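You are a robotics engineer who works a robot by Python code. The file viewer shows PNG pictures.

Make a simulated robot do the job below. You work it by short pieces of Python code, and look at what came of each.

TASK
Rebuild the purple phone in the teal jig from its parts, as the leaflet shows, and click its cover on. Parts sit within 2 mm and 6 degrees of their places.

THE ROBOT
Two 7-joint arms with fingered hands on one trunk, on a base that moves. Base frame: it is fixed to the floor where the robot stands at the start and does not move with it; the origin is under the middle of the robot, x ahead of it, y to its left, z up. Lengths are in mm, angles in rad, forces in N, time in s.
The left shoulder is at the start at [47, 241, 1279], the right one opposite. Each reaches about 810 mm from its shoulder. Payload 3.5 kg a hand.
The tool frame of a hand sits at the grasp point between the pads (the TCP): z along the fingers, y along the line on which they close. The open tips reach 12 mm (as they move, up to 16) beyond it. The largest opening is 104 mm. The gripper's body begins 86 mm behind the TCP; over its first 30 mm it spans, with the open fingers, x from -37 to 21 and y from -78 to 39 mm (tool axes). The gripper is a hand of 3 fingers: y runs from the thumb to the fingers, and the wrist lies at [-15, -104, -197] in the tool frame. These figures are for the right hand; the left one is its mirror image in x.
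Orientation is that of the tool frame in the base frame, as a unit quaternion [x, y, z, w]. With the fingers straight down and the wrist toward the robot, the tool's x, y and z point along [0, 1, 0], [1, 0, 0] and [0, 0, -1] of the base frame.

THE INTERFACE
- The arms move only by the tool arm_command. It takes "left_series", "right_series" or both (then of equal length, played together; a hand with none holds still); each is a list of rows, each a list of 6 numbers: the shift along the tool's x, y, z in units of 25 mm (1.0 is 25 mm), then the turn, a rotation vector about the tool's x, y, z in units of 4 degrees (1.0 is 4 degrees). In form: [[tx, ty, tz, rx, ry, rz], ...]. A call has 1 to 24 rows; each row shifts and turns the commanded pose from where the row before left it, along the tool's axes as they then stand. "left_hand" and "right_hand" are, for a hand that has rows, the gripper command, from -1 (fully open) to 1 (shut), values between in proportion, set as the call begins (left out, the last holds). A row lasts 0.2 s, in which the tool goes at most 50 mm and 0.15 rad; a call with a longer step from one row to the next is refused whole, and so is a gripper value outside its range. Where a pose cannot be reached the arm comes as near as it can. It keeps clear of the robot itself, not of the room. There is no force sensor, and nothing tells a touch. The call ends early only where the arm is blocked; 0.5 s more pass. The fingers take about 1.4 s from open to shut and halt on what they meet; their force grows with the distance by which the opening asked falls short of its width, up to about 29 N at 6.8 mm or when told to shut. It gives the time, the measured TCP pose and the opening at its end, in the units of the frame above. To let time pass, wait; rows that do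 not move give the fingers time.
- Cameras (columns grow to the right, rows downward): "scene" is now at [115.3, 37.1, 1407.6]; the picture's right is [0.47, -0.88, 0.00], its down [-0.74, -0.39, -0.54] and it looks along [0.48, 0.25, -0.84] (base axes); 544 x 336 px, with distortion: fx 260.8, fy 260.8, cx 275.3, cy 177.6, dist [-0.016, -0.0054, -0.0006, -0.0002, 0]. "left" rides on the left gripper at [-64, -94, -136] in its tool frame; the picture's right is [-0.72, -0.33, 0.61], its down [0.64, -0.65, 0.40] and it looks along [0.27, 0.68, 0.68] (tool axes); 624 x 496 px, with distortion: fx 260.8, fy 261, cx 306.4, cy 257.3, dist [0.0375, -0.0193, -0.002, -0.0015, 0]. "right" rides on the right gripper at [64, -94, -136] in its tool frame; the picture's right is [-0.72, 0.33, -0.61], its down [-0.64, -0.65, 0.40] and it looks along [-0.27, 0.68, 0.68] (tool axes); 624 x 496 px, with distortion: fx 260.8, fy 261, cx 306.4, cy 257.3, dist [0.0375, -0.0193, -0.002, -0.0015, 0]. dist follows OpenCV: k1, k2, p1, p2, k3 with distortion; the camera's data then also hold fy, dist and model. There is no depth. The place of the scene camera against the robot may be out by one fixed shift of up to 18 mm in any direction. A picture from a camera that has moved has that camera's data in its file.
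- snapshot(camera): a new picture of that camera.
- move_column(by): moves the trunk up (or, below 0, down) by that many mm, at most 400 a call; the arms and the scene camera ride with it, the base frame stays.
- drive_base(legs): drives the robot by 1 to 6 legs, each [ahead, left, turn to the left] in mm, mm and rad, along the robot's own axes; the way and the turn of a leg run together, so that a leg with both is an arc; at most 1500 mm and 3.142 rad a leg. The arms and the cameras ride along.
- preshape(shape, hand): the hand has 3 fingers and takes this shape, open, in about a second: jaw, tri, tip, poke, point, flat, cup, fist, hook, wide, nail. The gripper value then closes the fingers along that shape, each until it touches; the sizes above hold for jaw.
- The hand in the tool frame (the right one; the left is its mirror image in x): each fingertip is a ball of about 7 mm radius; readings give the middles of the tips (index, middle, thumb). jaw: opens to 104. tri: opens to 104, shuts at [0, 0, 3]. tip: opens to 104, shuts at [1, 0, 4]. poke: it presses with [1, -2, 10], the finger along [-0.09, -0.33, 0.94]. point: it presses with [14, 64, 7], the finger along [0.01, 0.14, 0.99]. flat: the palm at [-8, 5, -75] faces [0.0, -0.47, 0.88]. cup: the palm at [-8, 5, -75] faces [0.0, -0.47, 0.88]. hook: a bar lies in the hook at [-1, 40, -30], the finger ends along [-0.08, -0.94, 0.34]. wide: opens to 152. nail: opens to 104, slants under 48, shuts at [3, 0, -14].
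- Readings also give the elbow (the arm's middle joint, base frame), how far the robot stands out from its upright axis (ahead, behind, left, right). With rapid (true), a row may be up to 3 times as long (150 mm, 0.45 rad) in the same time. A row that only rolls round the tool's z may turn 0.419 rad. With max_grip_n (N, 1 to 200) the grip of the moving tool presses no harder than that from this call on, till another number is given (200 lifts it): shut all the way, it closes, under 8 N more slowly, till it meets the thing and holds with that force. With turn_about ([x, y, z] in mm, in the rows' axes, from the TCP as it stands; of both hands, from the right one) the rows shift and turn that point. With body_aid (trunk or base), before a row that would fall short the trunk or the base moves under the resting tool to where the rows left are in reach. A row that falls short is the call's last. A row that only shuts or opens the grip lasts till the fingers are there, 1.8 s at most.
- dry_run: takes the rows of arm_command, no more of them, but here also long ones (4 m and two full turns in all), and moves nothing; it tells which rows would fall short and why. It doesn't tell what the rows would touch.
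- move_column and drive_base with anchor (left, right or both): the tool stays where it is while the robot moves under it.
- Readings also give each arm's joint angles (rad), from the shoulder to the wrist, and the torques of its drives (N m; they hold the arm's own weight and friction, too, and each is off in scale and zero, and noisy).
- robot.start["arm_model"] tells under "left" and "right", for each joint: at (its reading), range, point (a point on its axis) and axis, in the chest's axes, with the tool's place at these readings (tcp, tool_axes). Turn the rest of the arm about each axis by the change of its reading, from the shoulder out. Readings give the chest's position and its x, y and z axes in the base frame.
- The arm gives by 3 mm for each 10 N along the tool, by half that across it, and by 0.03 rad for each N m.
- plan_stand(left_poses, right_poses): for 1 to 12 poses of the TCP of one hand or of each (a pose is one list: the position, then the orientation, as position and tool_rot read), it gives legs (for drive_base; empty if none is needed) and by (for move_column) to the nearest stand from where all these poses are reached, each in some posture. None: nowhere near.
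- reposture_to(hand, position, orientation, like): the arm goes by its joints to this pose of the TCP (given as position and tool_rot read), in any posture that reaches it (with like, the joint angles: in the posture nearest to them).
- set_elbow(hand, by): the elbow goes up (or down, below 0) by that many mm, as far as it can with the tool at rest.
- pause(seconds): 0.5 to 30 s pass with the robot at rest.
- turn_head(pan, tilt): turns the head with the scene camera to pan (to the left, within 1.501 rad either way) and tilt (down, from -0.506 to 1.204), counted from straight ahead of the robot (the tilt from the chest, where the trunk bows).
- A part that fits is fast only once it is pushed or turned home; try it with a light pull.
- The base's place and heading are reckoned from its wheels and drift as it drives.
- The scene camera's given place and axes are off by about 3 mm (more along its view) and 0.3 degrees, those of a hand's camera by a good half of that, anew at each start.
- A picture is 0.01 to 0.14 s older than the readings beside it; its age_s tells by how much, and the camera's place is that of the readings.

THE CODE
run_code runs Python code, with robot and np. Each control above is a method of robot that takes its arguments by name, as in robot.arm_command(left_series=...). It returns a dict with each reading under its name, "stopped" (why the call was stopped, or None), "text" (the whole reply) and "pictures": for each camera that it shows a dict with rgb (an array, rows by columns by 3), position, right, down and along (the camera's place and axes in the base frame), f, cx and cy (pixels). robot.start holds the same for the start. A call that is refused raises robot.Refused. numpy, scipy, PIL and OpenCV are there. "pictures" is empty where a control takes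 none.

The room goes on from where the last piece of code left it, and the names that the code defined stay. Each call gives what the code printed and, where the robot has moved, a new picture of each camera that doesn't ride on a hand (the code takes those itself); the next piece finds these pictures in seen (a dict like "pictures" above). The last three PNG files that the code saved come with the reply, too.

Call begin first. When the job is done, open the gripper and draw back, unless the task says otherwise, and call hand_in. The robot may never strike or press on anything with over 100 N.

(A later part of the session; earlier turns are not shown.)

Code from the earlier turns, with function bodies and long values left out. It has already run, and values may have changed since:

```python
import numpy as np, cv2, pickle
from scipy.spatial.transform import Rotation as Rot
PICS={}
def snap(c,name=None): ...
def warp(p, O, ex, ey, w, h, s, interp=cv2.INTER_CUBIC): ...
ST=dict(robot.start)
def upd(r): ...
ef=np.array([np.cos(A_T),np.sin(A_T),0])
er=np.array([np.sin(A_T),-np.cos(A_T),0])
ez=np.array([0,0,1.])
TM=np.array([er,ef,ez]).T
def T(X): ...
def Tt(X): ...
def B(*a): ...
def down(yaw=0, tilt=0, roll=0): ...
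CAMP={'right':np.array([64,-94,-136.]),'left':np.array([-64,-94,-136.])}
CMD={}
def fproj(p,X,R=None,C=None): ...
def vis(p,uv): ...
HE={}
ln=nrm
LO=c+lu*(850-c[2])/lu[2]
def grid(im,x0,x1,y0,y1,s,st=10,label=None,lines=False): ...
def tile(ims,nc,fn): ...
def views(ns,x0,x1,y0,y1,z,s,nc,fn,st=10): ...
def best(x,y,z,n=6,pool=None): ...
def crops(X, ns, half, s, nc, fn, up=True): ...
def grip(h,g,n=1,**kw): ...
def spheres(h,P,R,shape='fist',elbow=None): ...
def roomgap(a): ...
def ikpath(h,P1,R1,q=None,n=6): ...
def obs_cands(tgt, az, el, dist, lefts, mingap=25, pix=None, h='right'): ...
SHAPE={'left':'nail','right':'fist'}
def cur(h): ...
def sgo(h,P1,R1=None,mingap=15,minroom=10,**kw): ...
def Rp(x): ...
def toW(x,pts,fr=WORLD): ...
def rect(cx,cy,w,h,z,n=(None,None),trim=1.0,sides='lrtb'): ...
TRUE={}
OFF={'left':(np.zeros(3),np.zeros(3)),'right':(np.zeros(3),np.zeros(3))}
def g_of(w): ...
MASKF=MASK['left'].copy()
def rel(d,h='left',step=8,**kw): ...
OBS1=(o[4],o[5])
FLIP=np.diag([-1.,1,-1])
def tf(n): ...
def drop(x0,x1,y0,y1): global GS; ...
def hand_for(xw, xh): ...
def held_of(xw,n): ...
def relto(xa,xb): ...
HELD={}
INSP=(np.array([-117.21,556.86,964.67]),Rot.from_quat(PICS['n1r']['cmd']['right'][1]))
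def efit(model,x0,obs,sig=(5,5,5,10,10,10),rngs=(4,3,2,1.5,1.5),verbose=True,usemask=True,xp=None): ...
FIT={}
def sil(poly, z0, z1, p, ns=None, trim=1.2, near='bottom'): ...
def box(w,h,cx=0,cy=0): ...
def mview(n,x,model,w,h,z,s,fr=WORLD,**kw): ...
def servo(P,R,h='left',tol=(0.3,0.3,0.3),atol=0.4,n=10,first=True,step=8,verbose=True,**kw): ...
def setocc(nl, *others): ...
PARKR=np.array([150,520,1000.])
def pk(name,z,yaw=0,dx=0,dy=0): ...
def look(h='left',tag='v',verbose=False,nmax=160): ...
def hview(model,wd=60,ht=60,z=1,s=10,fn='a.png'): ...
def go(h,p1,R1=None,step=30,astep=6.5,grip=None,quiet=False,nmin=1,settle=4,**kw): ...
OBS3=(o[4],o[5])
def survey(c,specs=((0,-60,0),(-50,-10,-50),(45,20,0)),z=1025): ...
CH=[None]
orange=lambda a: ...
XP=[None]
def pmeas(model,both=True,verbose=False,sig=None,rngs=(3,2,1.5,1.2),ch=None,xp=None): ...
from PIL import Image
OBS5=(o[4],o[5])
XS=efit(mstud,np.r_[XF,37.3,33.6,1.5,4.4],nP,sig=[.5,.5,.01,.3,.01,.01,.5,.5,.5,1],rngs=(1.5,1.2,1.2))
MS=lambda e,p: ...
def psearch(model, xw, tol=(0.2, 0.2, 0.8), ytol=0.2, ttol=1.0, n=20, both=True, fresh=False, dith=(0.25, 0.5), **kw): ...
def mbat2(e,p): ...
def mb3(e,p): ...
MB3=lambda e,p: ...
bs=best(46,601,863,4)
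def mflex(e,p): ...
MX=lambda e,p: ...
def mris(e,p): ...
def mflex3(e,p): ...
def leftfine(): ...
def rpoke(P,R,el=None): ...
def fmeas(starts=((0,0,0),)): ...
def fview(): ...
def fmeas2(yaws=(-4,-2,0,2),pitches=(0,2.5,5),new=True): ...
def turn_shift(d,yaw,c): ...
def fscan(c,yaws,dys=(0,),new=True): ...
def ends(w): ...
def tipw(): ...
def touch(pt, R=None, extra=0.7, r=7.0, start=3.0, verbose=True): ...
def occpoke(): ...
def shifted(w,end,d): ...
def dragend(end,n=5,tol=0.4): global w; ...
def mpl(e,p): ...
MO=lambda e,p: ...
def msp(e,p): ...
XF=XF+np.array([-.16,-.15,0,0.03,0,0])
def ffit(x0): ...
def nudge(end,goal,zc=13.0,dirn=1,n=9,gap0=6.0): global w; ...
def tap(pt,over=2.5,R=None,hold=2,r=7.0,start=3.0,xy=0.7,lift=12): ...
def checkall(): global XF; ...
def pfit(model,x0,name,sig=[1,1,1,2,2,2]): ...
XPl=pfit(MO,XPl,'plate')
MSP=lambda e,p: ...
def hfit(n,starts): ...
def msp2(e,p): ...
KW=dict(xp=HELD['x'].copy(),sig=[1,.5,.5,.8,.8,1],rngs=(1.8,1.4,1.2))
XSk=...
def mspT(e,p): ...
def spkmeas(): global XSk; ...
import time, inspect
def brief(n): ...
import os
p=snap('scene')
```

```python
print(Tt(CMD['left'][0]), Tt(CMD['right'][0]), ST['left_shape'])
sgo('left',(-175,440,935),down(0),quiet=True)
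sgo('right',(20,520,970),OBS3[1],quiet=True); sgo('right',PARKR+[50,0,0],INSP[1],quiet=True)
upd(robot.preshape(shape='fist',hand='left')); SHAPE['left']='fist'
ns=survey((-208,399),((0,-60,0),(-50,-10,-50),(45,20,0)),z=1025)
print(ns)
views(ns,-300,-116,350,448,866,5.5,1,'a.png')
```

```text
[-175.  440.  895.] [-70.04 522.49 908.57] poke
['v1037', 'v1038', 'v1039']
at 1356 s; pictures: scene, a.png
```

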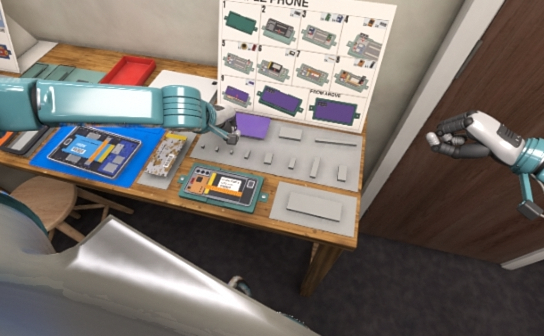

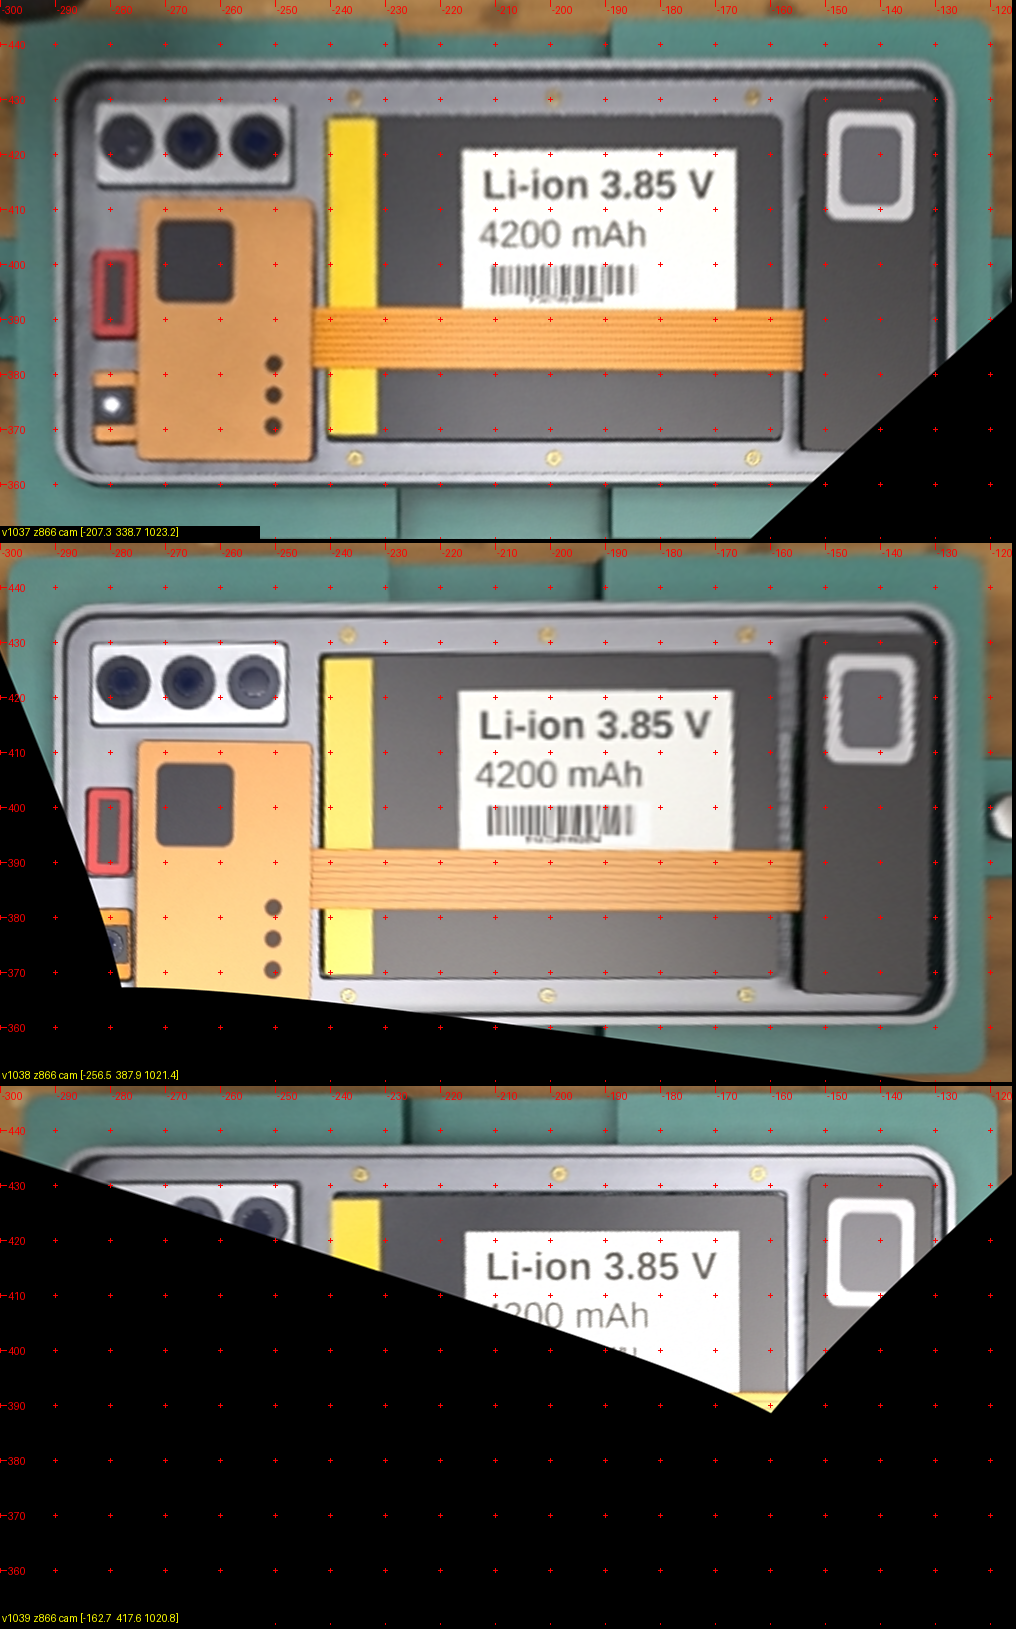

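```python
CH[0]=orange
xs=efit(MS,XS[:6],ns,sig=[2,2,0.3,1,0.01,0.01],rngs=(2.5,2,1.5),usemask=False)
CH[0]=None
print(XS, xs)
for nm_,mod,x0 in (('plate',MO,XPl),('spk',mspT,XSk)):
    x=efit(mod,x0[:6],ns,sig=[1,1,1,2,2,2],rngs=(2,1.5,1.2),usemask=False); print(nm_,relto(pk(nm_,0),x))
bs=best(-231,599,865,n=10); print(bs)
views(bs[:6],-325,-135,550,650,865.7,3.2,2,'a.png')
```

```text
fit [-208.15  398.75  857.88    0.09   -0.     -0.  ] in 167/175 med 0.16 sd [0.05 0.05 0.13 0.06 0.01 0.01]
[-208.61  398.59  857.92    0.06   -0.     -0.     37.06   33.55    1.54    4.42] [-208.15  398.75  857.88    0.09   -0.     -0.  ]
fit [-259.27  388.02  863.18   -0.6    -0.8     0.39] in 197/233 med 0.17 sd [0.05 0.05 0.2  0.15 0.64 0.96]
plate [ 0.04 -0.26  5.26 -0.65 -0.8   0.39]
fit [-142.    398.87  863.12  -91.01    0.67    0.31] in 313/373 med 0.17 sd [0.1  0.05 0.17 0.24 0.49 0.44]
spk [  0.07   0.13   5.2  -91.07   0.67   0.31]
Traceback (most recent call last):
  File "code223", line 7, in <module>
    bs=best(-231,599,865,n=10); print(bs)
  File "code22", line 21, in best
    X=B(x,y,z); o=[(resol(PICS[m],X,0),m) for m in (pool or names) if vis(PICS[m],fproj(PICS[m],X+np.array([[10,10,0],[-10,10,0],[10,-10,0],[-10,-10,0.]])))]
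                                                                          ~~~~^^^
KeyError: 'snap'
at 1356 s; pictures: none, as the robot has not moved
```

```python
import re
names=[k for k in PICS if re.fullmatch(r'(a|b|lo|cv|pv)\d*',k)]
print(names)
bs=best(-231,599,865,n=10); print(bs)
views(bs[:6],-325,-135,550,650,865.7,3.2,2,'a.png')
```

```text
['a0', 'a1', 'a2', 'a3', 'a4', 'a5', 'a6', 'a7', 'a8', 'a9', 'a10', 'a11', 'a12', 'a13', 'a14', 'a15', 'a16', 'a17', 'a18', 'a19', 'a20', 'a21', 'a22', 'b0', 'b1', 'b2', 'b3', 'b4', 'b5', 'b6', 'b7', 'lo1', 'lo2']
['a15', 'a0', 'a1', 'a20', 'a3', 'a11', 'b3', 'a10', 'a4', 'a21']
at 1356 s; pictures: a.png
```

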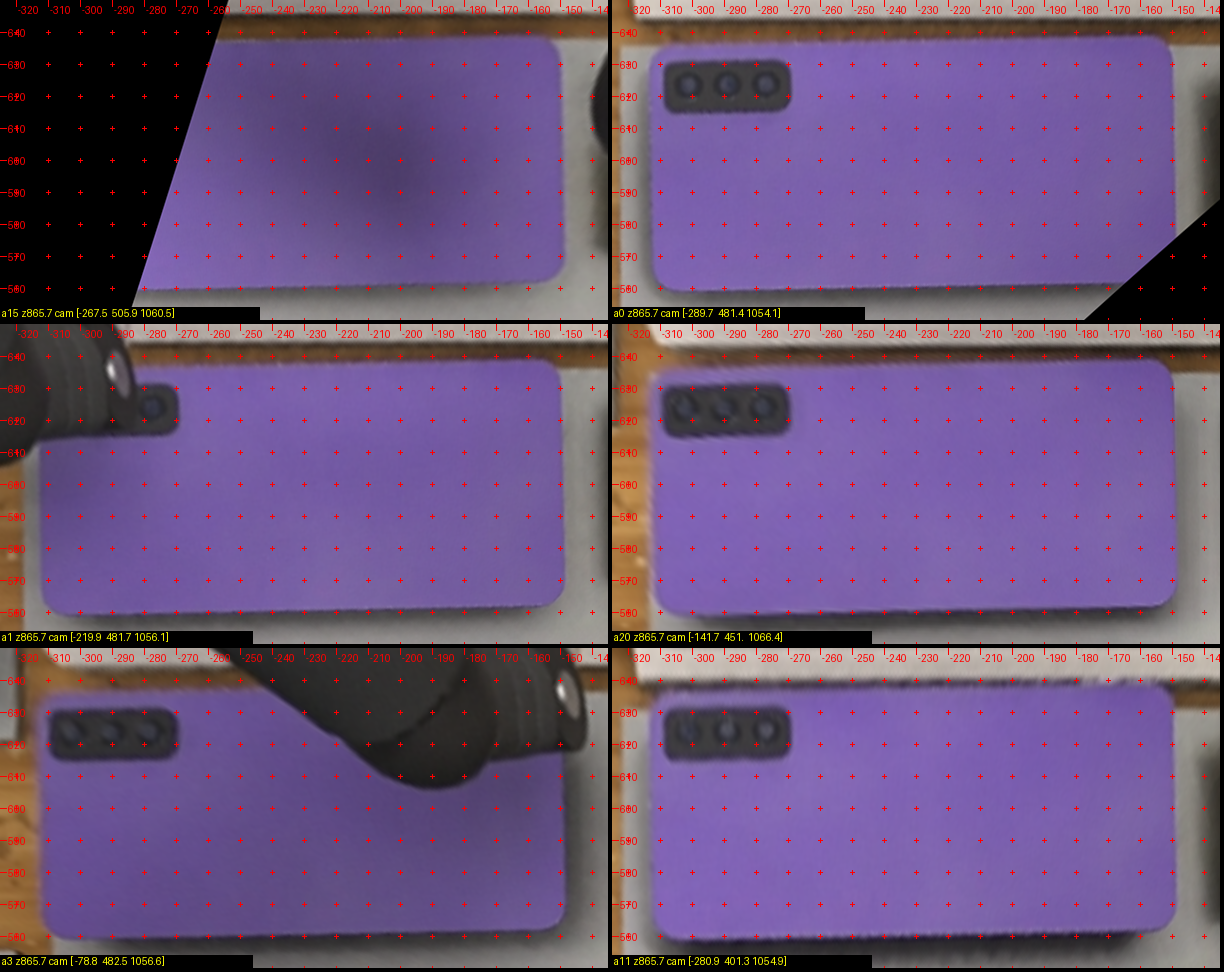

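```python
cands=[]
for n,p in PICS.items():
    if 'nreg' in p or n in names:
        try:
            Xc=B(-160,562,864)
            if vis(p,fproj(p,Xc+np.array([[10,10,0],[-10,10,0],[10,-10,0],[-10,-10,0.]]))):
                v=Tt(Xc-p['position']); d=np.linalg.norm(v); el=np.degrees(np.arcsin(-v[2]/d))
                cands.append((round(el),round(d),round(np.degrees(np.arctan2(v[1],v[0]))),n))
        except Exception as e: pass
cands.sort(); print(len(cands)); print(cands[:40])
print(sorted(cands,key=lambda c:c[1])[:30])
```

```text
667
[(3, 412, 157, 'lo2'), (4, 371, 160, 'lo1'), (4, 501, 161, 'v39'), (4, 501, 161, 'v41'), (4, 501, 161, 'v43'), (4, 501, 161, 'v7'), (19, 260, 157, 'v687'), (19, 260, 157, 'v688'), (19, 260, 157, 'v689'), (19, 276, 140, 'r1020'), (19, 276, 140, 'r1022'), (19, 276, 140, 'r1024'), (19, 276, 140, 'r1026'), (19, 276, 140, 'r1028'), (19, 276, 140, 'r1030'), (19, 276, 140, 'r1032'), (19, 276, 140, 'r1036'), (19, 276, 140, 'r229'), (19, 276, 140, 'r231'), (19, 276, 140, 'r233'), (19, 276, 140, 'r235'), (19, 276, 140, 'r237'), (19, 276, 140, 'r239'), (19, 276, 140, 'r241'), (19, 276, 140, 'r243'), (19, 276, 140, 'r245'), (19, 276, 140, 'r247'), (19, 276, 140, 'r249'), (19, 277, 139, 'r418'), (19, 277, 139, 'r420'), (19, 277, 139, 'r422'), (19, 277, 139, 'r424'), (19, 277, 139, 'r426'), (19, 277, 139, 'r428'), (19, 277, 139, 'r430'), (19, 277, 139, 'r432'), (19, 277, 139, 'r434'), (19, 277, 139, 'r436'), (19, 277, 139, 'r438'), (19, 277, 139, 'r440')]
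[(65, 138, -134, 'v223'), (65, 138, -134, 'v224'), (65, 138, -134, 'v225'), (65, 139, -134, 'v222'), (76, 142, 58, 'v507'), (76, 142, 58, 'v509'), (76, 142, 58, 'v514'), (76, 142, 59, 'v515'), (76, 142, 59, 'v516'), (77, 142, 57, 'v508'), (77, 142, 59, 'v510'), (76, 143, 58, 'v511'), (77, 143, 57, 'v512'), (77, 143, 57, 'v513'), (77, 143, 60, 'v523'), (77, 143, 60, 'v524'), (66, 144, -133, 'v226'), (67, 145, -133, 'v220'), (77, 146, 61, 'v522'), (67, 147, -133, 'v221'), (67, 148, -135, 'v216'), (67, 148, -133, 'v217'), (67, 148, -133, 'v218'), (77, 149, 58, 'v521'), (67, 150, -138, 'v215'), (78, 151, 60, 'v520'), (78, 155, 61, 'v525'), (78, 156, 57, 'v506'), (78, 156, 60, 'v505'), (78, 157, 61, 'v519')]
at 1356 s; pictures: none, as the robot has not moved
```

```python
crops((-175,585,863),['lo1','lo2','v39','v687','r1020','v507'],(60,25),5,2,'a.png')
```

```text
at 1356 s; pictures: a.png
```

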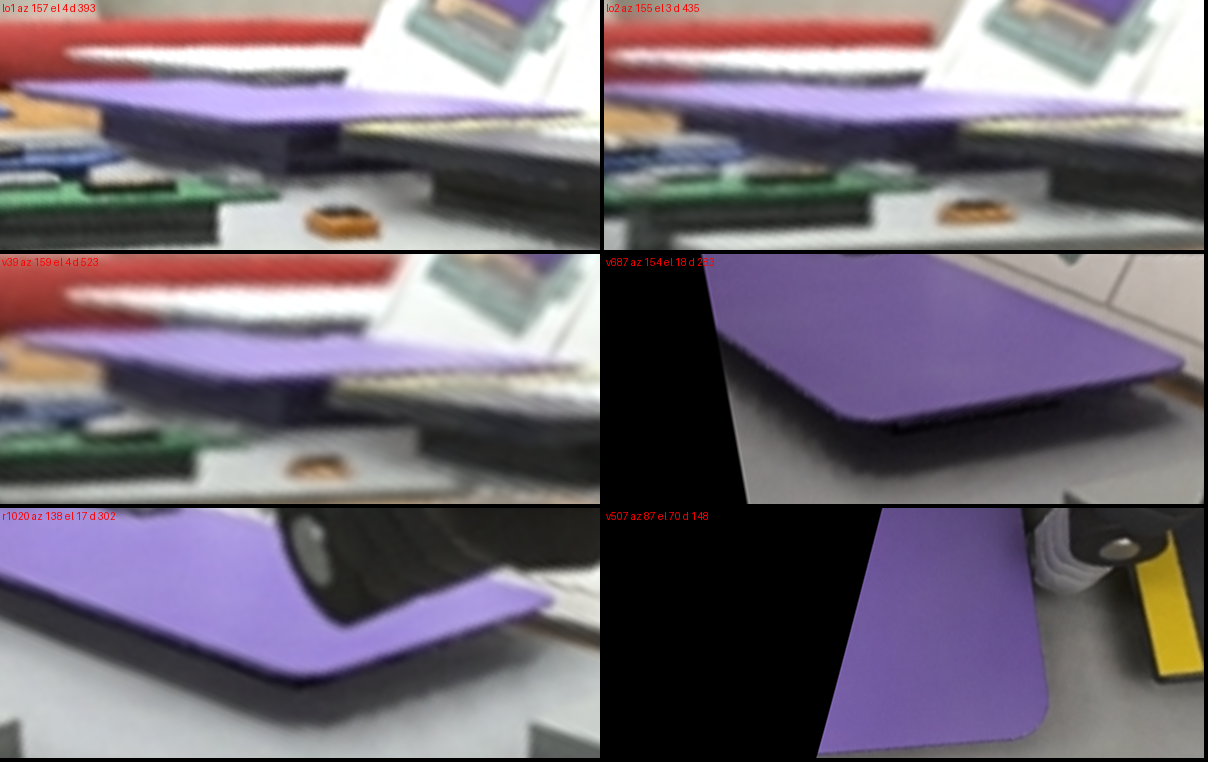

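```python
brief('roomgap'); brief('spheres')
lefts=[cur('left')]
for az,el,dist in ((-10,6,200),(-25,6,200),(-45,6,200),(-10,9,150),(-30,9,150),(-50,9,150),(-60,4,260),(-75,4,260),(-10,3,260)):
    c=obs_cands((-150,590,864),az,el,dist,lefts,mingap=25)
    print(az,el,dist,len(c),[(q[0],q[1],q[2],q[3],np.round(q[4])) for q in c[:2]])
```

```text
def roomgap (a)
   Tt a 0 [] call1 =>W, a 1 [] =>r
   np .maximum|self 333 W None None b_slice2 1 b_tuple2 [] - 0 call2 =>dy np .maximum|self W None None b_slice2 0 b_tuple2 [] 118 - 0 call2 =>dx np .maximum|self W None None b_slice2 2 b_tuple2 [] 872 - 0 call2 =>dz
   np .sqrt|self dx 2 ** dy 2 ** + dz 2 ** + call1 r - =>g1
   min g1 .min|self call0 W LO - ln @ r - .min|self call0 call2 ret
def spheres (h, P, R, shape='fist', elbow=None)
   b_list0 ((-8, -50, -105, 35), (-8, -15, -100, 35 list_extend =>s
   shape 'fist' bool(==) j_if_false s b_list0 ((0, 0, -45, 32), (12, -25, -38, 22), (2 list_extend += =>s jump_forward
   s b_list0 ((0, 45, -40, 20), (0, -45, -40, 20), (0 list_extend += =>s
   np .array|self s float call2 =>s
   h 'left' bool(==) j_if_false s None None b_slice2 0 b_tuple2 copy copy [] -1 *= swap swap store_subscr
   P, R .apply|self s None None b_slice2 None 3 b_slice2 b_tuple2 [] call1 + =>c, s None None b_slice2 3 b_tuple2 [] =>r
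   elbow j_if_none
   c 3 [] =>w np .r_ c (0.2, 0.4, 0.6, 0.8, 1) get_iter t swap b_list0 swap get_iter for_iter =>t, w elbow, w - t * + list_append jump_backward end_for swap =>t b_tuple2 [] =>c np .r_ r b_list0 (50, 50, 52, 58, 62) list_extend b_tuple2 [] =>r
   c, r b_tuple2 ret
   swap
   swap =>t reraise
-10 6 200 0 []
-25 6 200 0 []
-45 6 200 0 []
-10 9 150 0 []
-30 9 150 0 []
-50 9 150 0 []
-60 4 260 0 []
-75 4 260 0 []
-10 3 260 0 []
at 1356 s; pictures: none, as the robot has not moved
```

```python
res={}
for az,el,dist in ((-10,13,200),(-25,13,200),(-45,13,200),(-10,17,150),(-30,17,150),(-50,17,150),(-30,11,220),(-15,10,240),(-65,1,340),(-10,1,330),(-20,2,330)):
    c=obs_cands((-150,590,864),az,el,dist,lefts,mingap=25); res[(az,el,dist)]=c
    print(az,el,dist,len(c),[(q[0],q[1],q[2],q[3],np.round(q[4])) for q in c[:2]])
```

```text
-10 13 200 0 []
-25 13 200 0 []
-45 13 200 0 []
-10 17 150 0 []
-30 17 150 0 []
-50 17 150 0 []
-30 11 220 0 []
-15 10 240 0 []
-65 1 340 0 []
-10 1 330 0 []
-20 2 330 0 []
at 1356 s; pictures: none, as the robot has not moved
```

```python
print(Tt(CMD['left'][0]))
sgo('left',(-260,440,980),down(0),quiet=True)
lefts=[cur('left')]
res={}
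for az,el,dist in ((-10,6,200),(-35,6,200),(-10,10,200),(-35,10,200),(-10,13,150),(-35,13,150),(-10,17,150),(-35,17,150),(-65,1,340),(-10,1,330)):
    c=obs_cands((-150,590,864),az,el,dist,lefts,mingap=25); res[(az,el,dist)]=c
    print(az,el,dist,len(c),[(q[0],q[1],q[2],q[3],np.round(q[4])) for q in c[:2]])
```

```text
[-227.  513.  889.]
-10 6 200 0 []
-35 6 200 0 []
-10 10 200 0 []
-35 10 200 0 []
-10 13 150 0 []
-35 13 150 0 []
-10 17 150 0 []
-35 17 150 0 []
-65 1 340 0 []
-10 1 330 0 []
at 1358 s; pictures: scene
```

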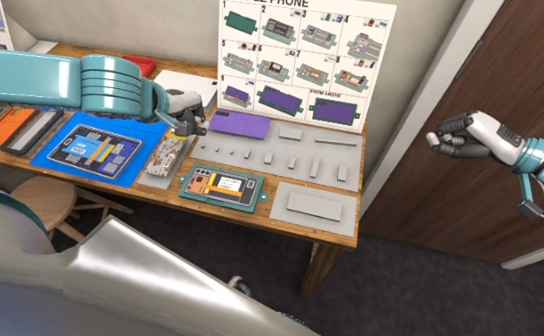

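```python
pix=[(u,v) for u in (70,180,300,430,550) for v in (70,250,420)]
res={}
t0=time.time()
for az,el,dist in ((-10,8,200),(-45,8,200),(-10,13,200),(-45,13,200),(-20,20,160),(-50,20,160),(-65,1,340)):
    c=obs_cands((-150,590,864),az,el,dist,lefts,mingap=25,pix=pix); res[(az,el,dist)]=c
    print(az,el,dist,len(c),[(q[0],q[1],q[2],q[3],np.round(q[4])) for q in c[:4]],round(time.time()-t0))
```

```text
-10 8 200 0 [] 0
-45 8 200 0 [] 0
-10 13 200 0 [] 0
-45 13 200 0 [] 0
-20 20 160 0 [] 1
-50 20 160 0 [] 2
-65 1 340 0 [] 4
at 1358 s; pictures: none, as the robot has not moved
```

```python
for nm_,O_ in (('1',OBS1),('3',OBS3),('5',OBS5)):
    P_,R_=O_[0],O_[1]
    C_=Tt(B(P_)+R_.apply(HE['right'][0])); s_=spheres('right',B(P_),R_)
    print(nm_,P_,'cam',C_,'room',roomgap(s_),'ik',ikpath('right',B(P_),R_) is not None, np.degrees((CMD['right'][1].inv()*R_).magnitude()))
print(er,ef,ez,ln,LO)
print(type(Rot),type(HE),T(PICS['lo1']['position']),PICS['lo1']['cam'],T(PICS['v39']['position']),PICS['v39']['cam'])
c=obs_cands((-208,399,865),0,30,220,lefts); print(len(c))
```

```text
1 [-136.58  526.89  951.88] cam [-17.47 400.   980.  ] room 68.96063728281149 ik True 42.92912001625203
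3 [-70.04 522.49 908.57] cam [ 39.26 391.   951.52] room 28.892569971783587 ik True 31.143794055062813
5 [-83.81 464.99 907.97] cam [ -2.05 322.18 971.2 ] room 31.326893664081126 ik True 16.172252483922524
[ 0.24 -0.97  0.  ] [0.97 0.24 0.  ] [0. 0. 1.] [ 0.   -0.87  0.5 ] [-312.    650.65  850.  ]
<class 'type'> <class 'dict'> [187.3 434.4 888.5] right [312.4 400.  898. ] right
10
at 1358 s; pictures: none, as the robot has not moved
```

```python
nc_=[]
for cx,cy,yaw in ((-231,500,0),(-280,520,-25),(-170,520,10),(-170,560,50),(-290,560,-60)):
    Rr=down(yaw); P=Tt(B(cx,cy,1030)-Rr.apply(CAMP['left']))
    try:
        sgo('left',P,Rr,quiet=True,settle=0); n=look(); PICS[n]['mask']=MASKF; nc_.append(n); print(n,P,PICS[n]['nreg'])
    except RuntimeError as e: print(cx,cy,yaw,P,str(e)[:150])
views(nc_,-325,-135,550,650,865.7,3.2,2,'a.png')
```

```text
v1040 [-295.  594.  894.] 64
v1041 [-298.28  632.24  894.  ] 77
v1042 [-249.35  601.46  894.  ] 75
v1043 [-283.15  571.4   894.  ] 89
-290 560 -60 [-240.59  662.43  894.  ] path too close (317, 2)
at 1364 s; pictures: scene, a.png
```

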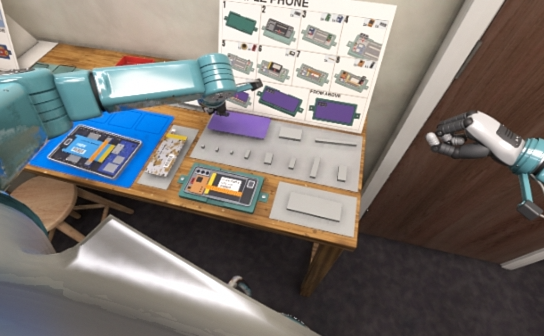

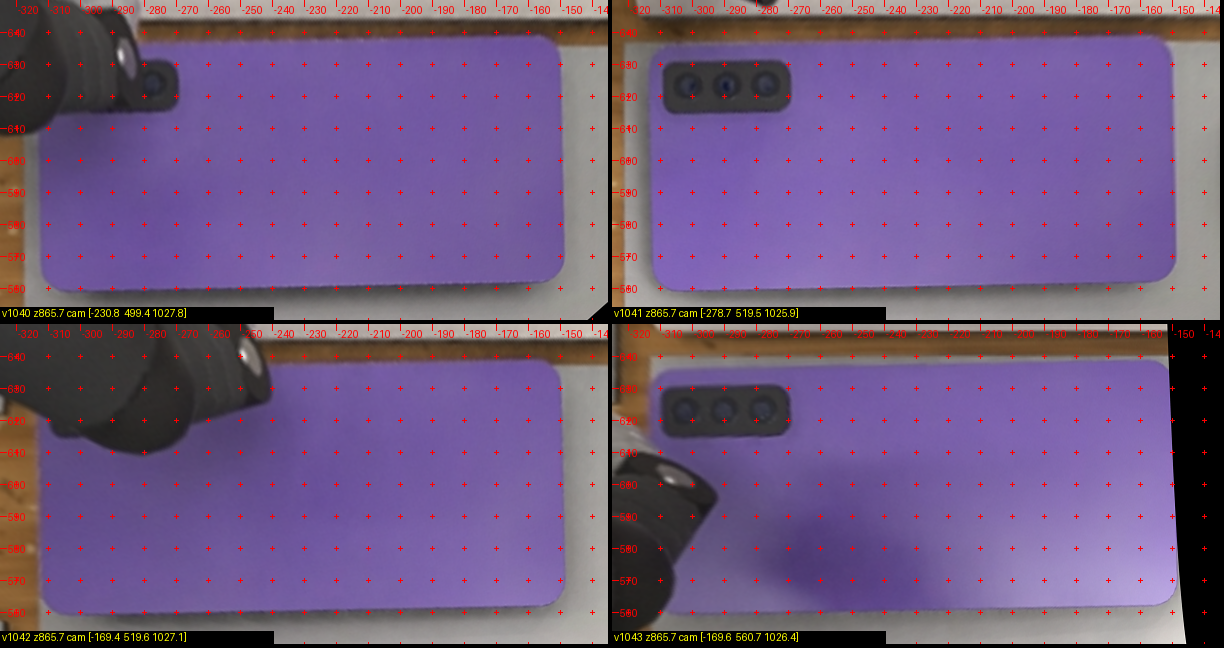

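```python
def arcs(L,W,rc,z,n=4):
    o=[]
    for sx,sy in ((1,1),(-1,1),(-1,-1),(1,-1)):
        for a in np.radians(np.linspace(15,75,n)):
            c=np.array([sx*(L/2-rc),sy*(W/2-rc)]); d=np.array([sx*np.cos(a),sy*np.sin(a)])
            o.append([*(c+rc*d),z,-d[1],d[0],0])
    return np.array(o)
def mcov(e,p):
    L,W,rc,t,bx,by,bw,bh,hb=e
    return np.concatenate([sil(box(L,W),-t,0,p,ns=(50,24,50,24),trim=9),arcs(L,W,rc,-t/2),rect(bx,by,bw,bh,hb,n=(16,6),trim=4)])
x0=np.array([-231.2,599.3,865.7,1.2,0,0,163.5,77,8,1,-57,25.5,40,16.5,0.2])
allv=nc_+['a0','a1','a20','a3','a11','b3','a10','a4','a21','a15','v507','v223','v687','r1020']
XCv=efit(mcov,x0,allv,sig=[3,3,3,3,1,1,2,2,3,1,2,2,2,2,1],rngs=(3,2,1.5,1.2))
print(FIT['sd'])
tile([mview(n,XCv,mcov,180,95,0,3.4) for n in ('v1041','v1043','v687','r1020')],2,'a.png')
```

```text
fit [-230.9   599.09  865.69    1.14    0.19    0.06  163.79   76.81    7.71    0.4   -57.62   24.58   39.96   16.26    0.32] in 2590/2795 med 0.11 sd [0.04 0.05 0.08 0.03 0.12 0.04]
[0.04 0.05 0.08 0.03 0.12 0.04 0.1  0.11 0.23 0.15 0.11 0.13 0.18 0.12 0.16]
at 1364 s; pictures: a.png
```

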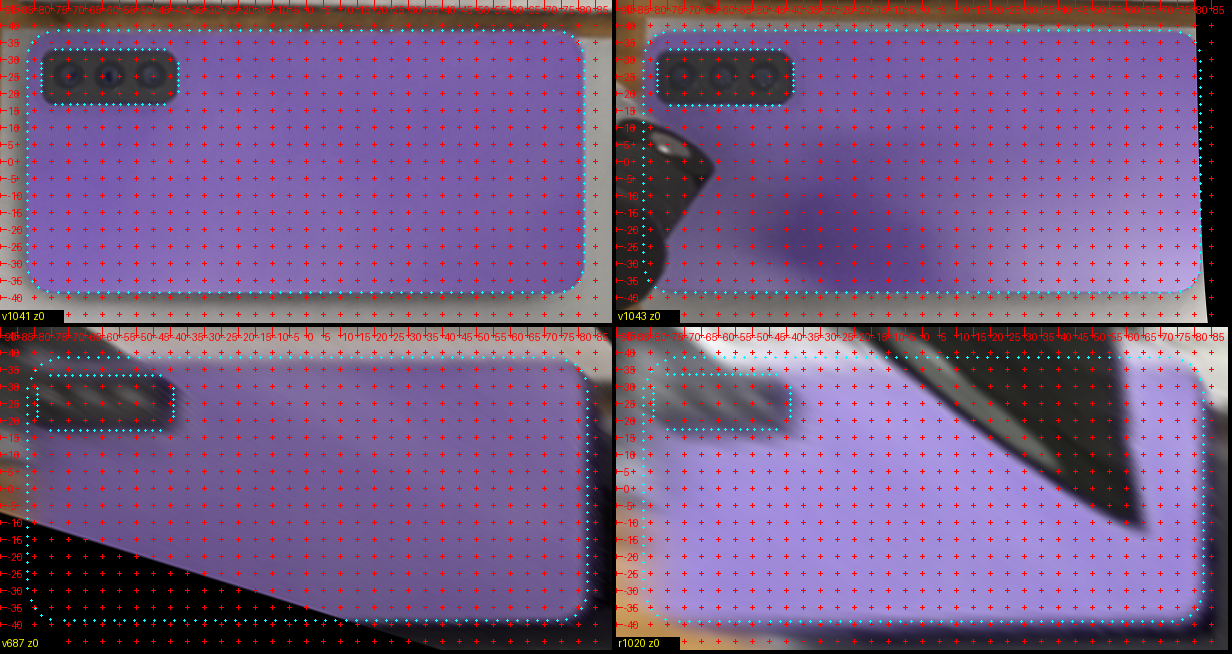

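```python
def sideview(n,x,face,a0,a1,z0,z1,s,fr=None,L=163.8,W=76.8):
    p=PICS[n]; 
    fr=fr or (np.zeros(3),TM)
    M=fr[1]@Rp(x)
    if face=='near': o=np.array([a0,-W/2,z1]); e1=M[:,0]
    elif face=='far': o=np.array([a0,W/2,z1]); e1=M[:,0]
    elif face=='right': o=np.array([L/2,a0,z1]); e1=M[:,1]
    else: o=np.array([-L/2,a0,z1]); e1=M[:,1]
    O_=toW(x,o[None],fr)[0]
    v=Tt(O_-p['position'])
    return grid(warp(p,O_,e1,-M[:,2],a1-a0,z1-z0,s),a0,a1,z0,z1,s,5,n+' '+face+' el %.0f'%np.degrees(np.arcsin(-v[2]/np.linalg.norm(v))))
ims=[sideview(n,XCv,'right',-45,45,-15,6,12) for n in ('lo1','lo2','v687','r1020')]+[sideview(n,XCv,'near',0,90,-15,6,12) for n in ('r1020','r229')]
tile(ims,1,'a.png')
```

```text
at 1364 s; pictures: a.png
```

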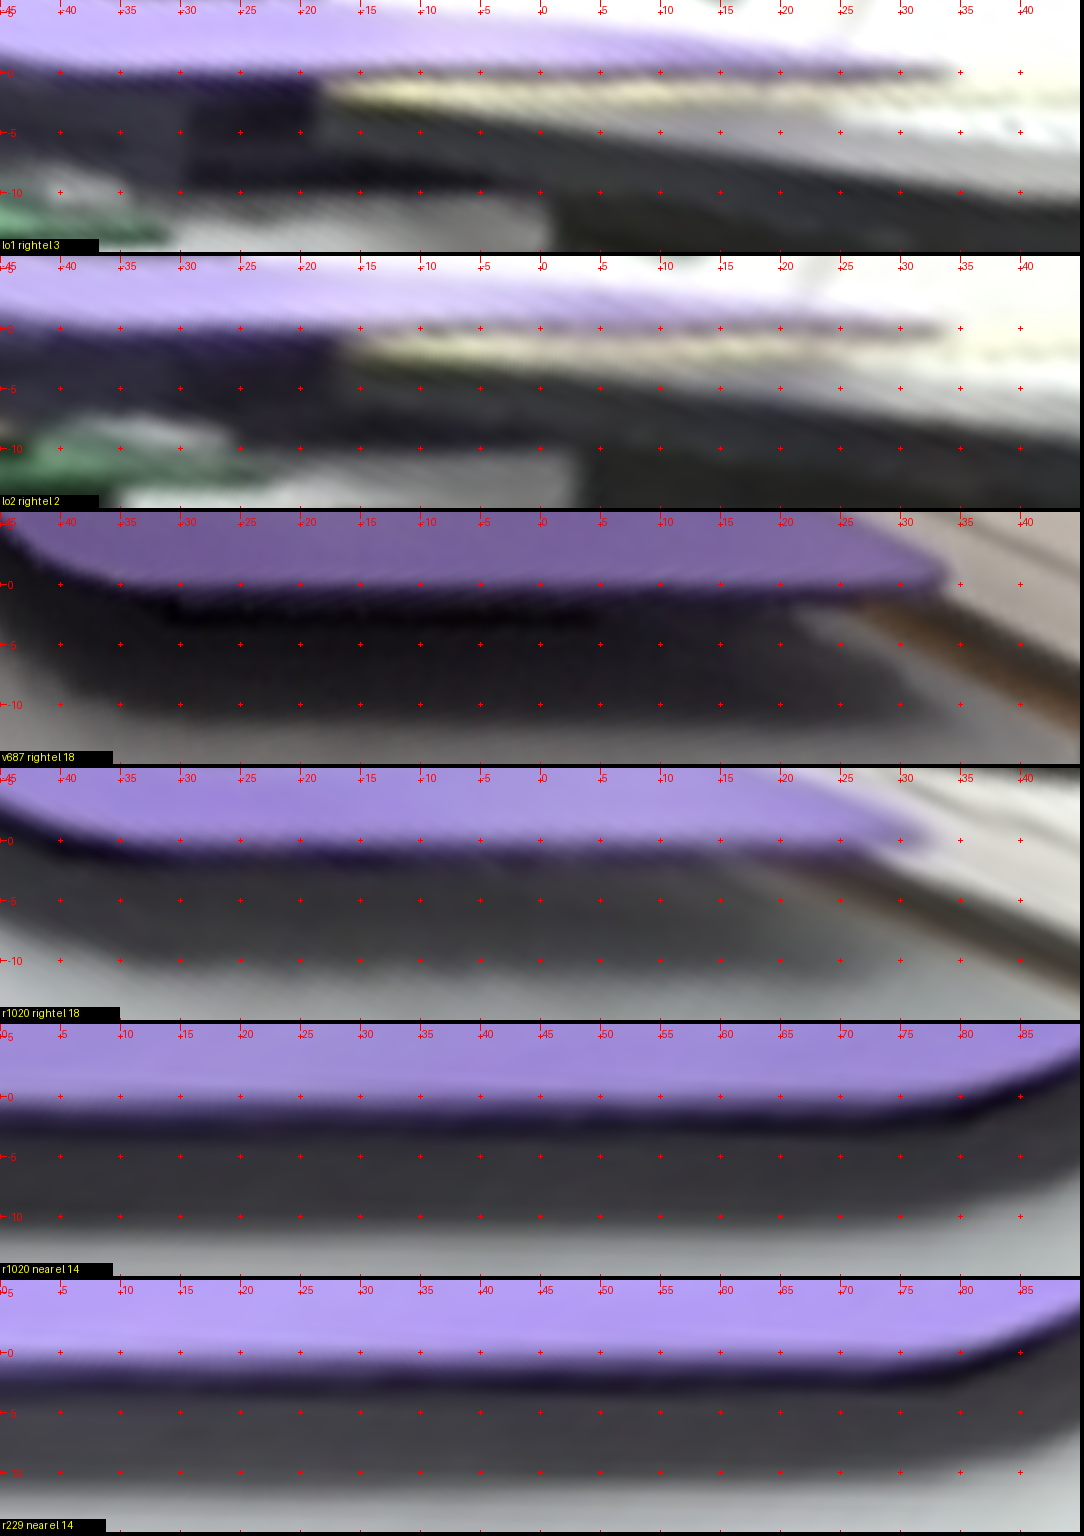

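```python
ECV=np.array([163.8,76.8,7.7,1.0,-57.62,24.58,39.96,16.26,0.3])
def MCV(e,p): return mcov(ECV,p)
XCv0=efit(MCV,XCv[:6],allv,sig=[3,3,3,3,1,1],rngs=(2,1.5,1.2))
sgo('left',(-260,560,930),down(45),quiet=True)
sgo('left',(-231,540,940),down(0),quiet=True)
upd(robot.preshape(shape='jaw',hand='left')); SHAPE['left']='jaw'
for w_ in (76,82):
    grip('left',g_of(w_),3,max_grip_n=10); print(w_,ST['left_grip_width'],ST['left_fingertips'])
n=look(); print(PICS[n]['nreg'], FLIP, Tt(tf(n)[1].T).T if 0 else (TM.T@tf(n)[1]).round(2))
```

```text
fit [-230.95  599.18  865.8     1.12   -0.16    0.01] in 2581/2796 med 0.12 sd [0.03 0.03 0.04 0.03 0.05 0.04]
76 76.7 [[-6.2, 44.3, 4.1], [9.9, 45.3, 3.7], [0.1, -46.0, 2.8]]
82 82.1 [[-5.9, 48.0, 4.0], [11.6, 48.3, 4.3], [-0.4, -49.1, 2.6]]
106 [[-1.  0.  0.]
 [ 0.  1.  0.]
 [ 0.  0. -1.]] [[ 1.  0.  0.]
 [-0.  1. -0.]
 [-0.  0.  1.]]
at 1371 s; pictures: scene
```

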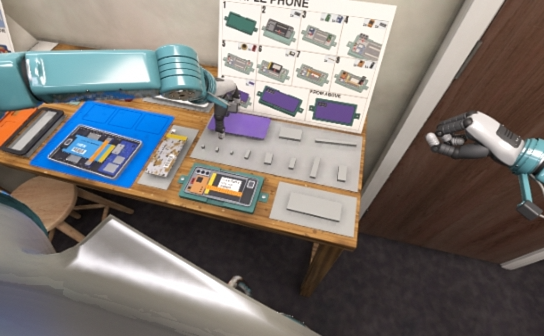

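```python
print(drop(-316,-146,557,641))
XCv0[4:6]=0
hx=np.array([-1.3,-0.5,-2.25,0,-0.8,0])
P,Rr=hand_for(XCv0,hx); print(P, np.degrees(Tt((Rr*down(0).inv()).as_rotvec())))
tips=np.array(ST['left_fingertips']); print(P+Tt(Rr.apply(tips)))
go('left',P+[0,0,40],Rr,quiet=True,step=20)
nm=servo(P+[0,0,14],Rr,tol=(0.6,0.5,0.8),n=5)
setocc(nm)
x=efit(MCV,XCv0,[nm],usemask=False,sig=[2,2,0.01,3,0.01,0.01],rngs=(2.5,2,1.5,1.2))
Pt,Mt=TRUE['left']; print(Tt(Pt+np.array(ST['left_fingertips'])@Mt.T))
Image.fromarray(PICS[nm]['rgb']).resize((1248,992),Image.BICUBIC).save('a.png')
```

```text
4
[-229.66  599.68  868.06] [0.8  0.01 1.12]
[[-224.7   647.83  864.73]
 [-242.2   647.8   864.43]
 [-228.31  550.64  864.77]]
v1048 it 3 err [ 0.3   0.01 -0.07] [ 0.05 -0.02  0.22] n 80
fit [-230.84  599.18  865.8     1.16   -0.      0.  ] in 94/95 med 0.07 sd [0.1  0.11 0.01 0.13 0.01 0.01]
[[-224.58  647.86  878.7 ]
 [-242.08  647.76  878.4 ]
 [-227.82  550.65  878.67]]
at 1377 s; pictures: scene, a.png
```

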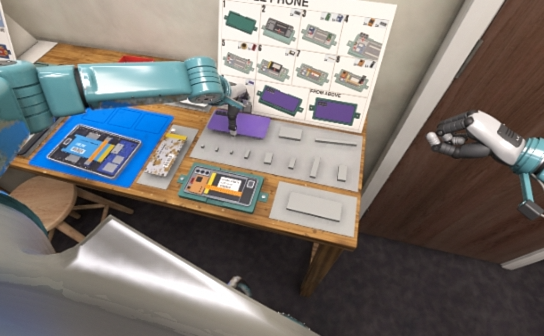

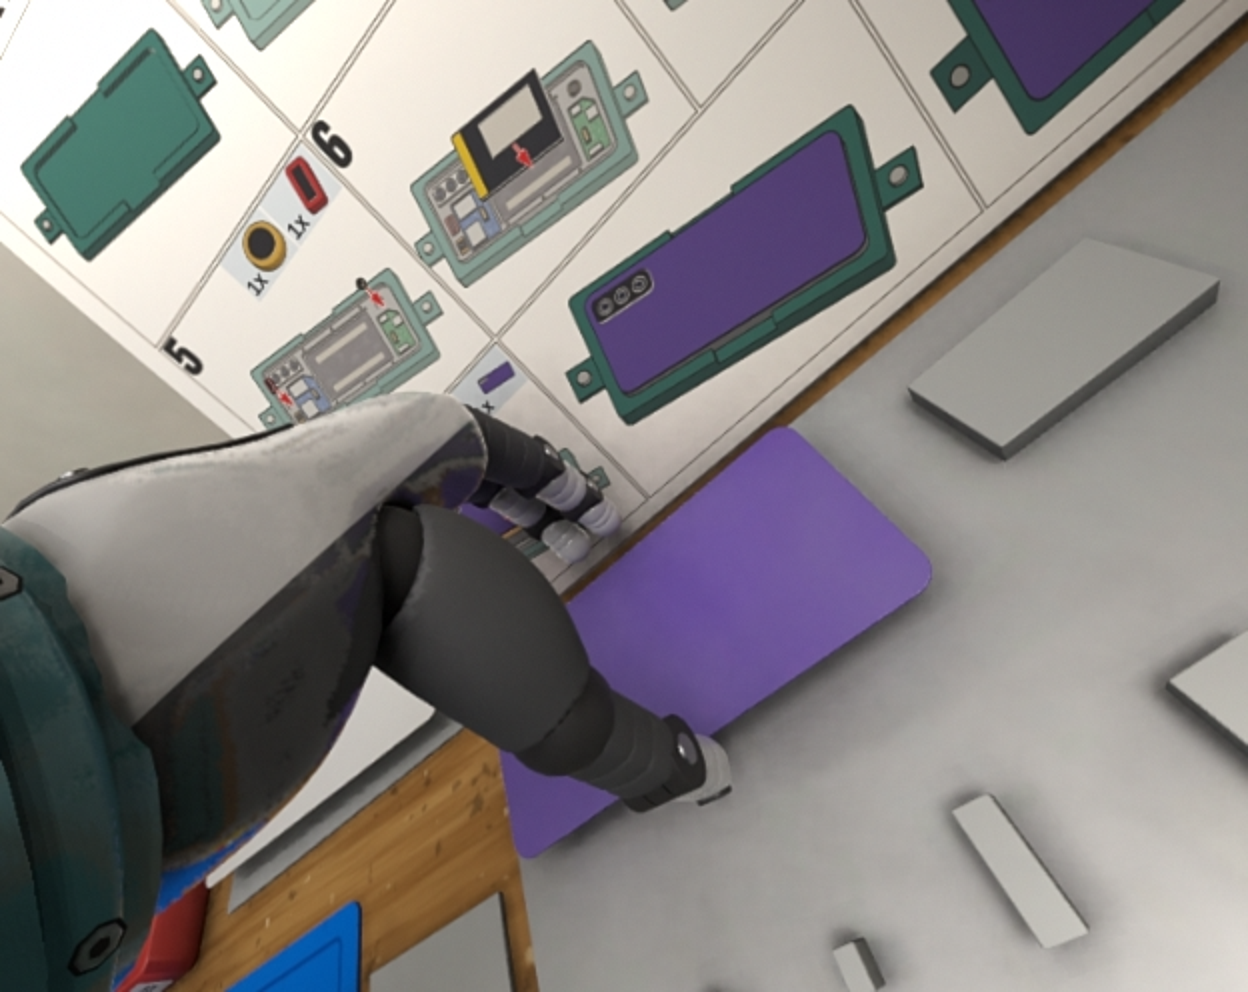

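```python
XCv0[:2]=(XCv0[:2]+x[:2])/2
P,Rr=hand_for(XCv0,hx)
nm=servo(P+[0,-0.2,6],Rr,tol=(0.6,0.5,0.8),n=3,step=4)
nm=servo(P+[0,-0.2,0],Rr,tol=(0.7,0.5,0.3),n=8,step=4)
setocc(nm)
x=efit(MCV,XCv0,[nm],usemask=False,sig=[2,2,0.01,3,0.01,0.01],rngs=(2.5,2,1.5,1.2))
Pt,Mt=TRUE['left']; print(Tt(Pt+np.array(ST['left_fingertips'])@Mt.T), OFF['left'], ST['left_grip_width'])
HELD['x']=held_of(x,nm); HELD['n']=(nm,None); print(HELD['x'])
tile([mview(nm,x,MCV,180,120,0,5)],1,'a.png')
```

```text
v1049 it 0 err [ 0.09 -0.26  0.25] [ 0.04 -0.02  0.24] n 77
v1051 it 1 err [ 0.1   0.11 -0.14] [ 0.05 -0.02 -0.26] n 72
fit [-230.85  599.14  865.8     1.21   -0.      0.  ] in 107/113 med 0.11 sd [0.09 0.11 0.01 0.13 0.01 0.01]
[[-224.33  647.72  864.63]
 [-241.83  647.77  864.33]
 [-228.38  550.54  864.6 ]] (array([ 0.97,  0.27, -2.4 ]), array([ 0.,  0., -0.])) 82.4
[-1.35 -0.46 -2.11  0.35 -0.85  0.02]
at 1381 s; pictures: scene, a.png
```

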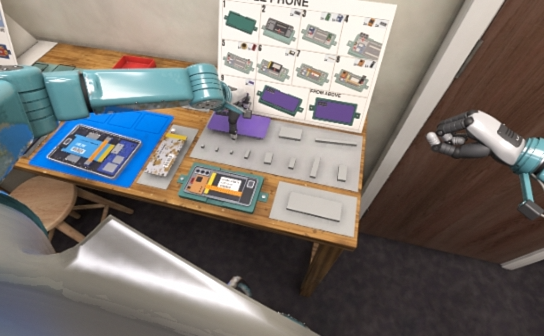

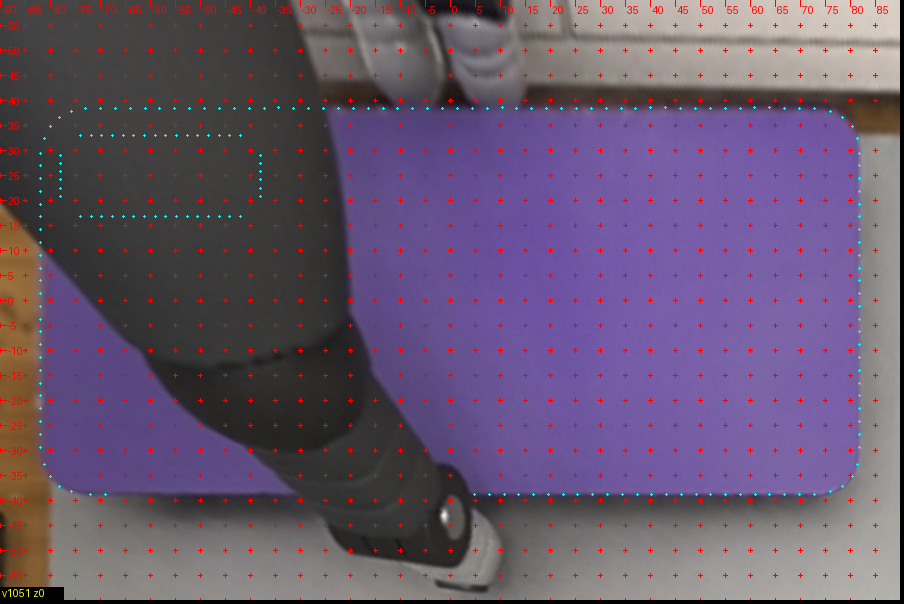

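```python
grip('left',1.0,1,max_grip_n=7); print(ST['left_grip_width'],ST['left_fingertips'])
grip('left',None,3); print(ST['left_grip_width'],ST['left_fingertips'])
w=pmeas(MCV,both=False,verbose=True,sig=[2,2,1,3,1.5,1.5]); print(w,HELD['x'])
hview(MCV,180,120,0,5)
```

```text
73.9 [[-5.3, 43.5, 4.1], [11.7, 43.7, 2.9], [-0.2, -45.3, 3.3]]
72.1 [[-5.3, 41.7, 3.7], [11.4, 43.1, 4.2], [-0.2, -45.3, 3.3]]
fit [-1.45 -0.04 -1.26  0.36 -0.44 -0.91] in 91/108 med 0.14 sd [0.14 0.32 0.45 0.2  0.44 0.39]
[-230.89  599.57  866.61    1.2     0.41   -0.94] [-1.45 -0.04 -1.26  0.36 -0.44 -0.91]
at 1383 s; pictures: scene, a.png
```

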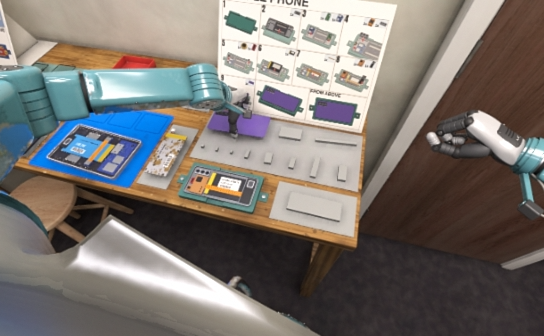

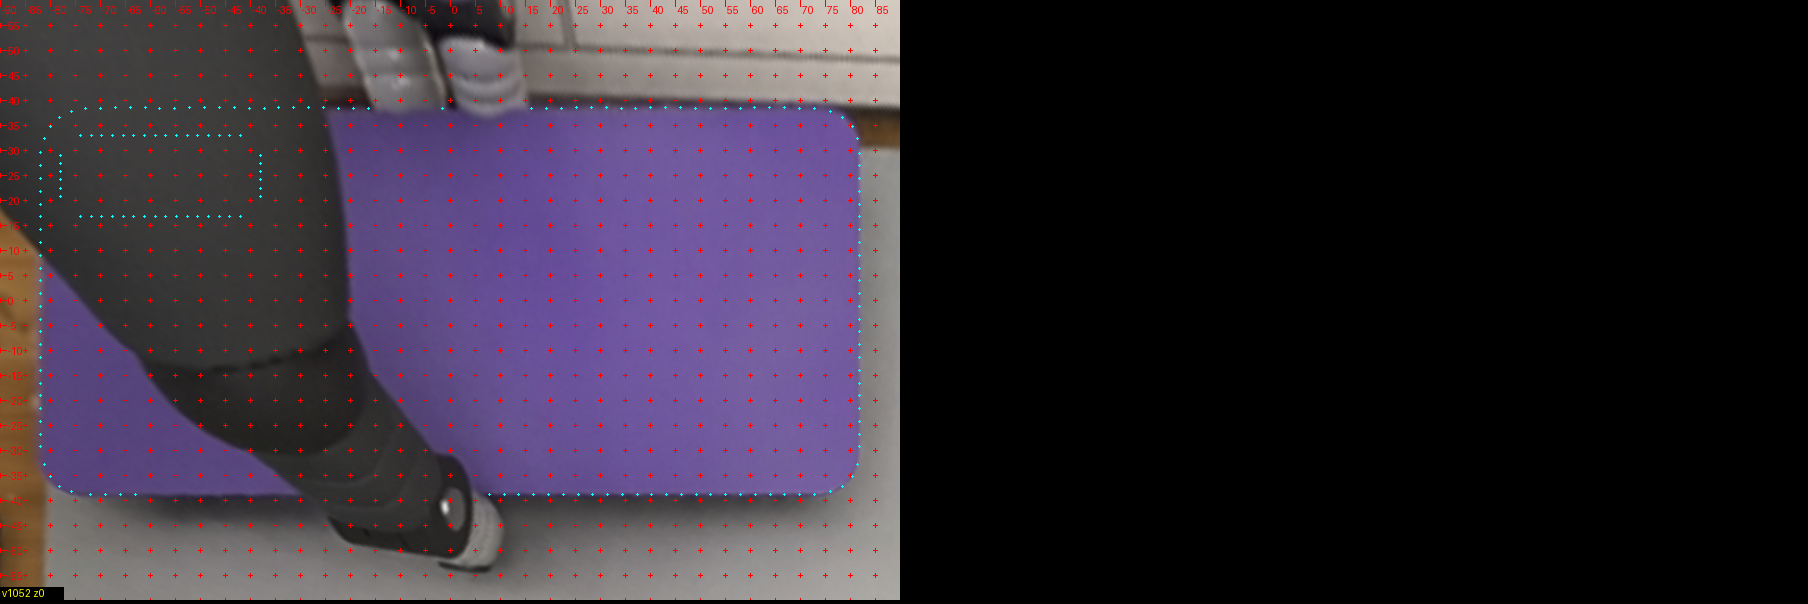

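```python
for i in range(3):
    grip('left',None,3); print(ST['left_grip_width'],ST['left_fingertips'])
w=pmeas(MCV,both=False,verbose=True,sig=[2,2,1,3,1.5,1.5]); print(w,HELD['x'])
im0=mview(HELD['n'][0],HELD['x'],MCV,180,120,0,5,tf(HELD['n'][0]))
if ST['left_grip_width']>71:
    rel([0,0,4],step=2)
    print(ST['left_grip_width'],ST['left_fingertips'])
    w=pmeas(MCV,both=False,verbose=True,sig=[2,2,2,3,2.5,2.5]); print(w,HELD['x'])
tile([im0,mview(HELD['n'][0],HELD['x'],MCV,180,120,0,5,tf(HELD['n'][0]))],1,'a.png')
```

```text
72.1 [[-5.3, 41.7, 3.7], [11.4, 43.1, 4.2], [-0.2, -45.3, 3.3]]
72.1 [[-5.3, 41.7, 3.7], [11.4, 43.1, 4.2], [-0.2, -45.3, 3.3]]
72.1 [[-5.3, 41.7, 3.7], [11.4, 43.1, 4.2], [-0.2, -45.3, 3.3]]
fit [-1.56 -0.41 -0.73  0.27 -0.78 -1.28] in 92/107 med 0.13 sd [0.13 0.3  0.42 0.21 0.4  0.38]
[-231.01  599.19  867.13    1.12    0.07   -1.3 ] [-1.56 -0.41 -0.73  0.27 -0.78 -1.28]
74.1 [[-5.3, 41.7, 3.7], [11.4, 43.1, 4.2], [-0.5, -45.6, 2.9]]
fit [-1.45 -0.64 -0.75  0.47 -0.66 -2.23] in 102/108 med 0.08 sd [0.11 0.25 0.34 0.21 0.38 0.34]
[-230.84  598.95  871.47    1.3     0.2    -2.27] [-1.45 -0.64 -0.75  0.47 -0.66 -2.23]
at 1386 s; pictures: scene, a.png
```

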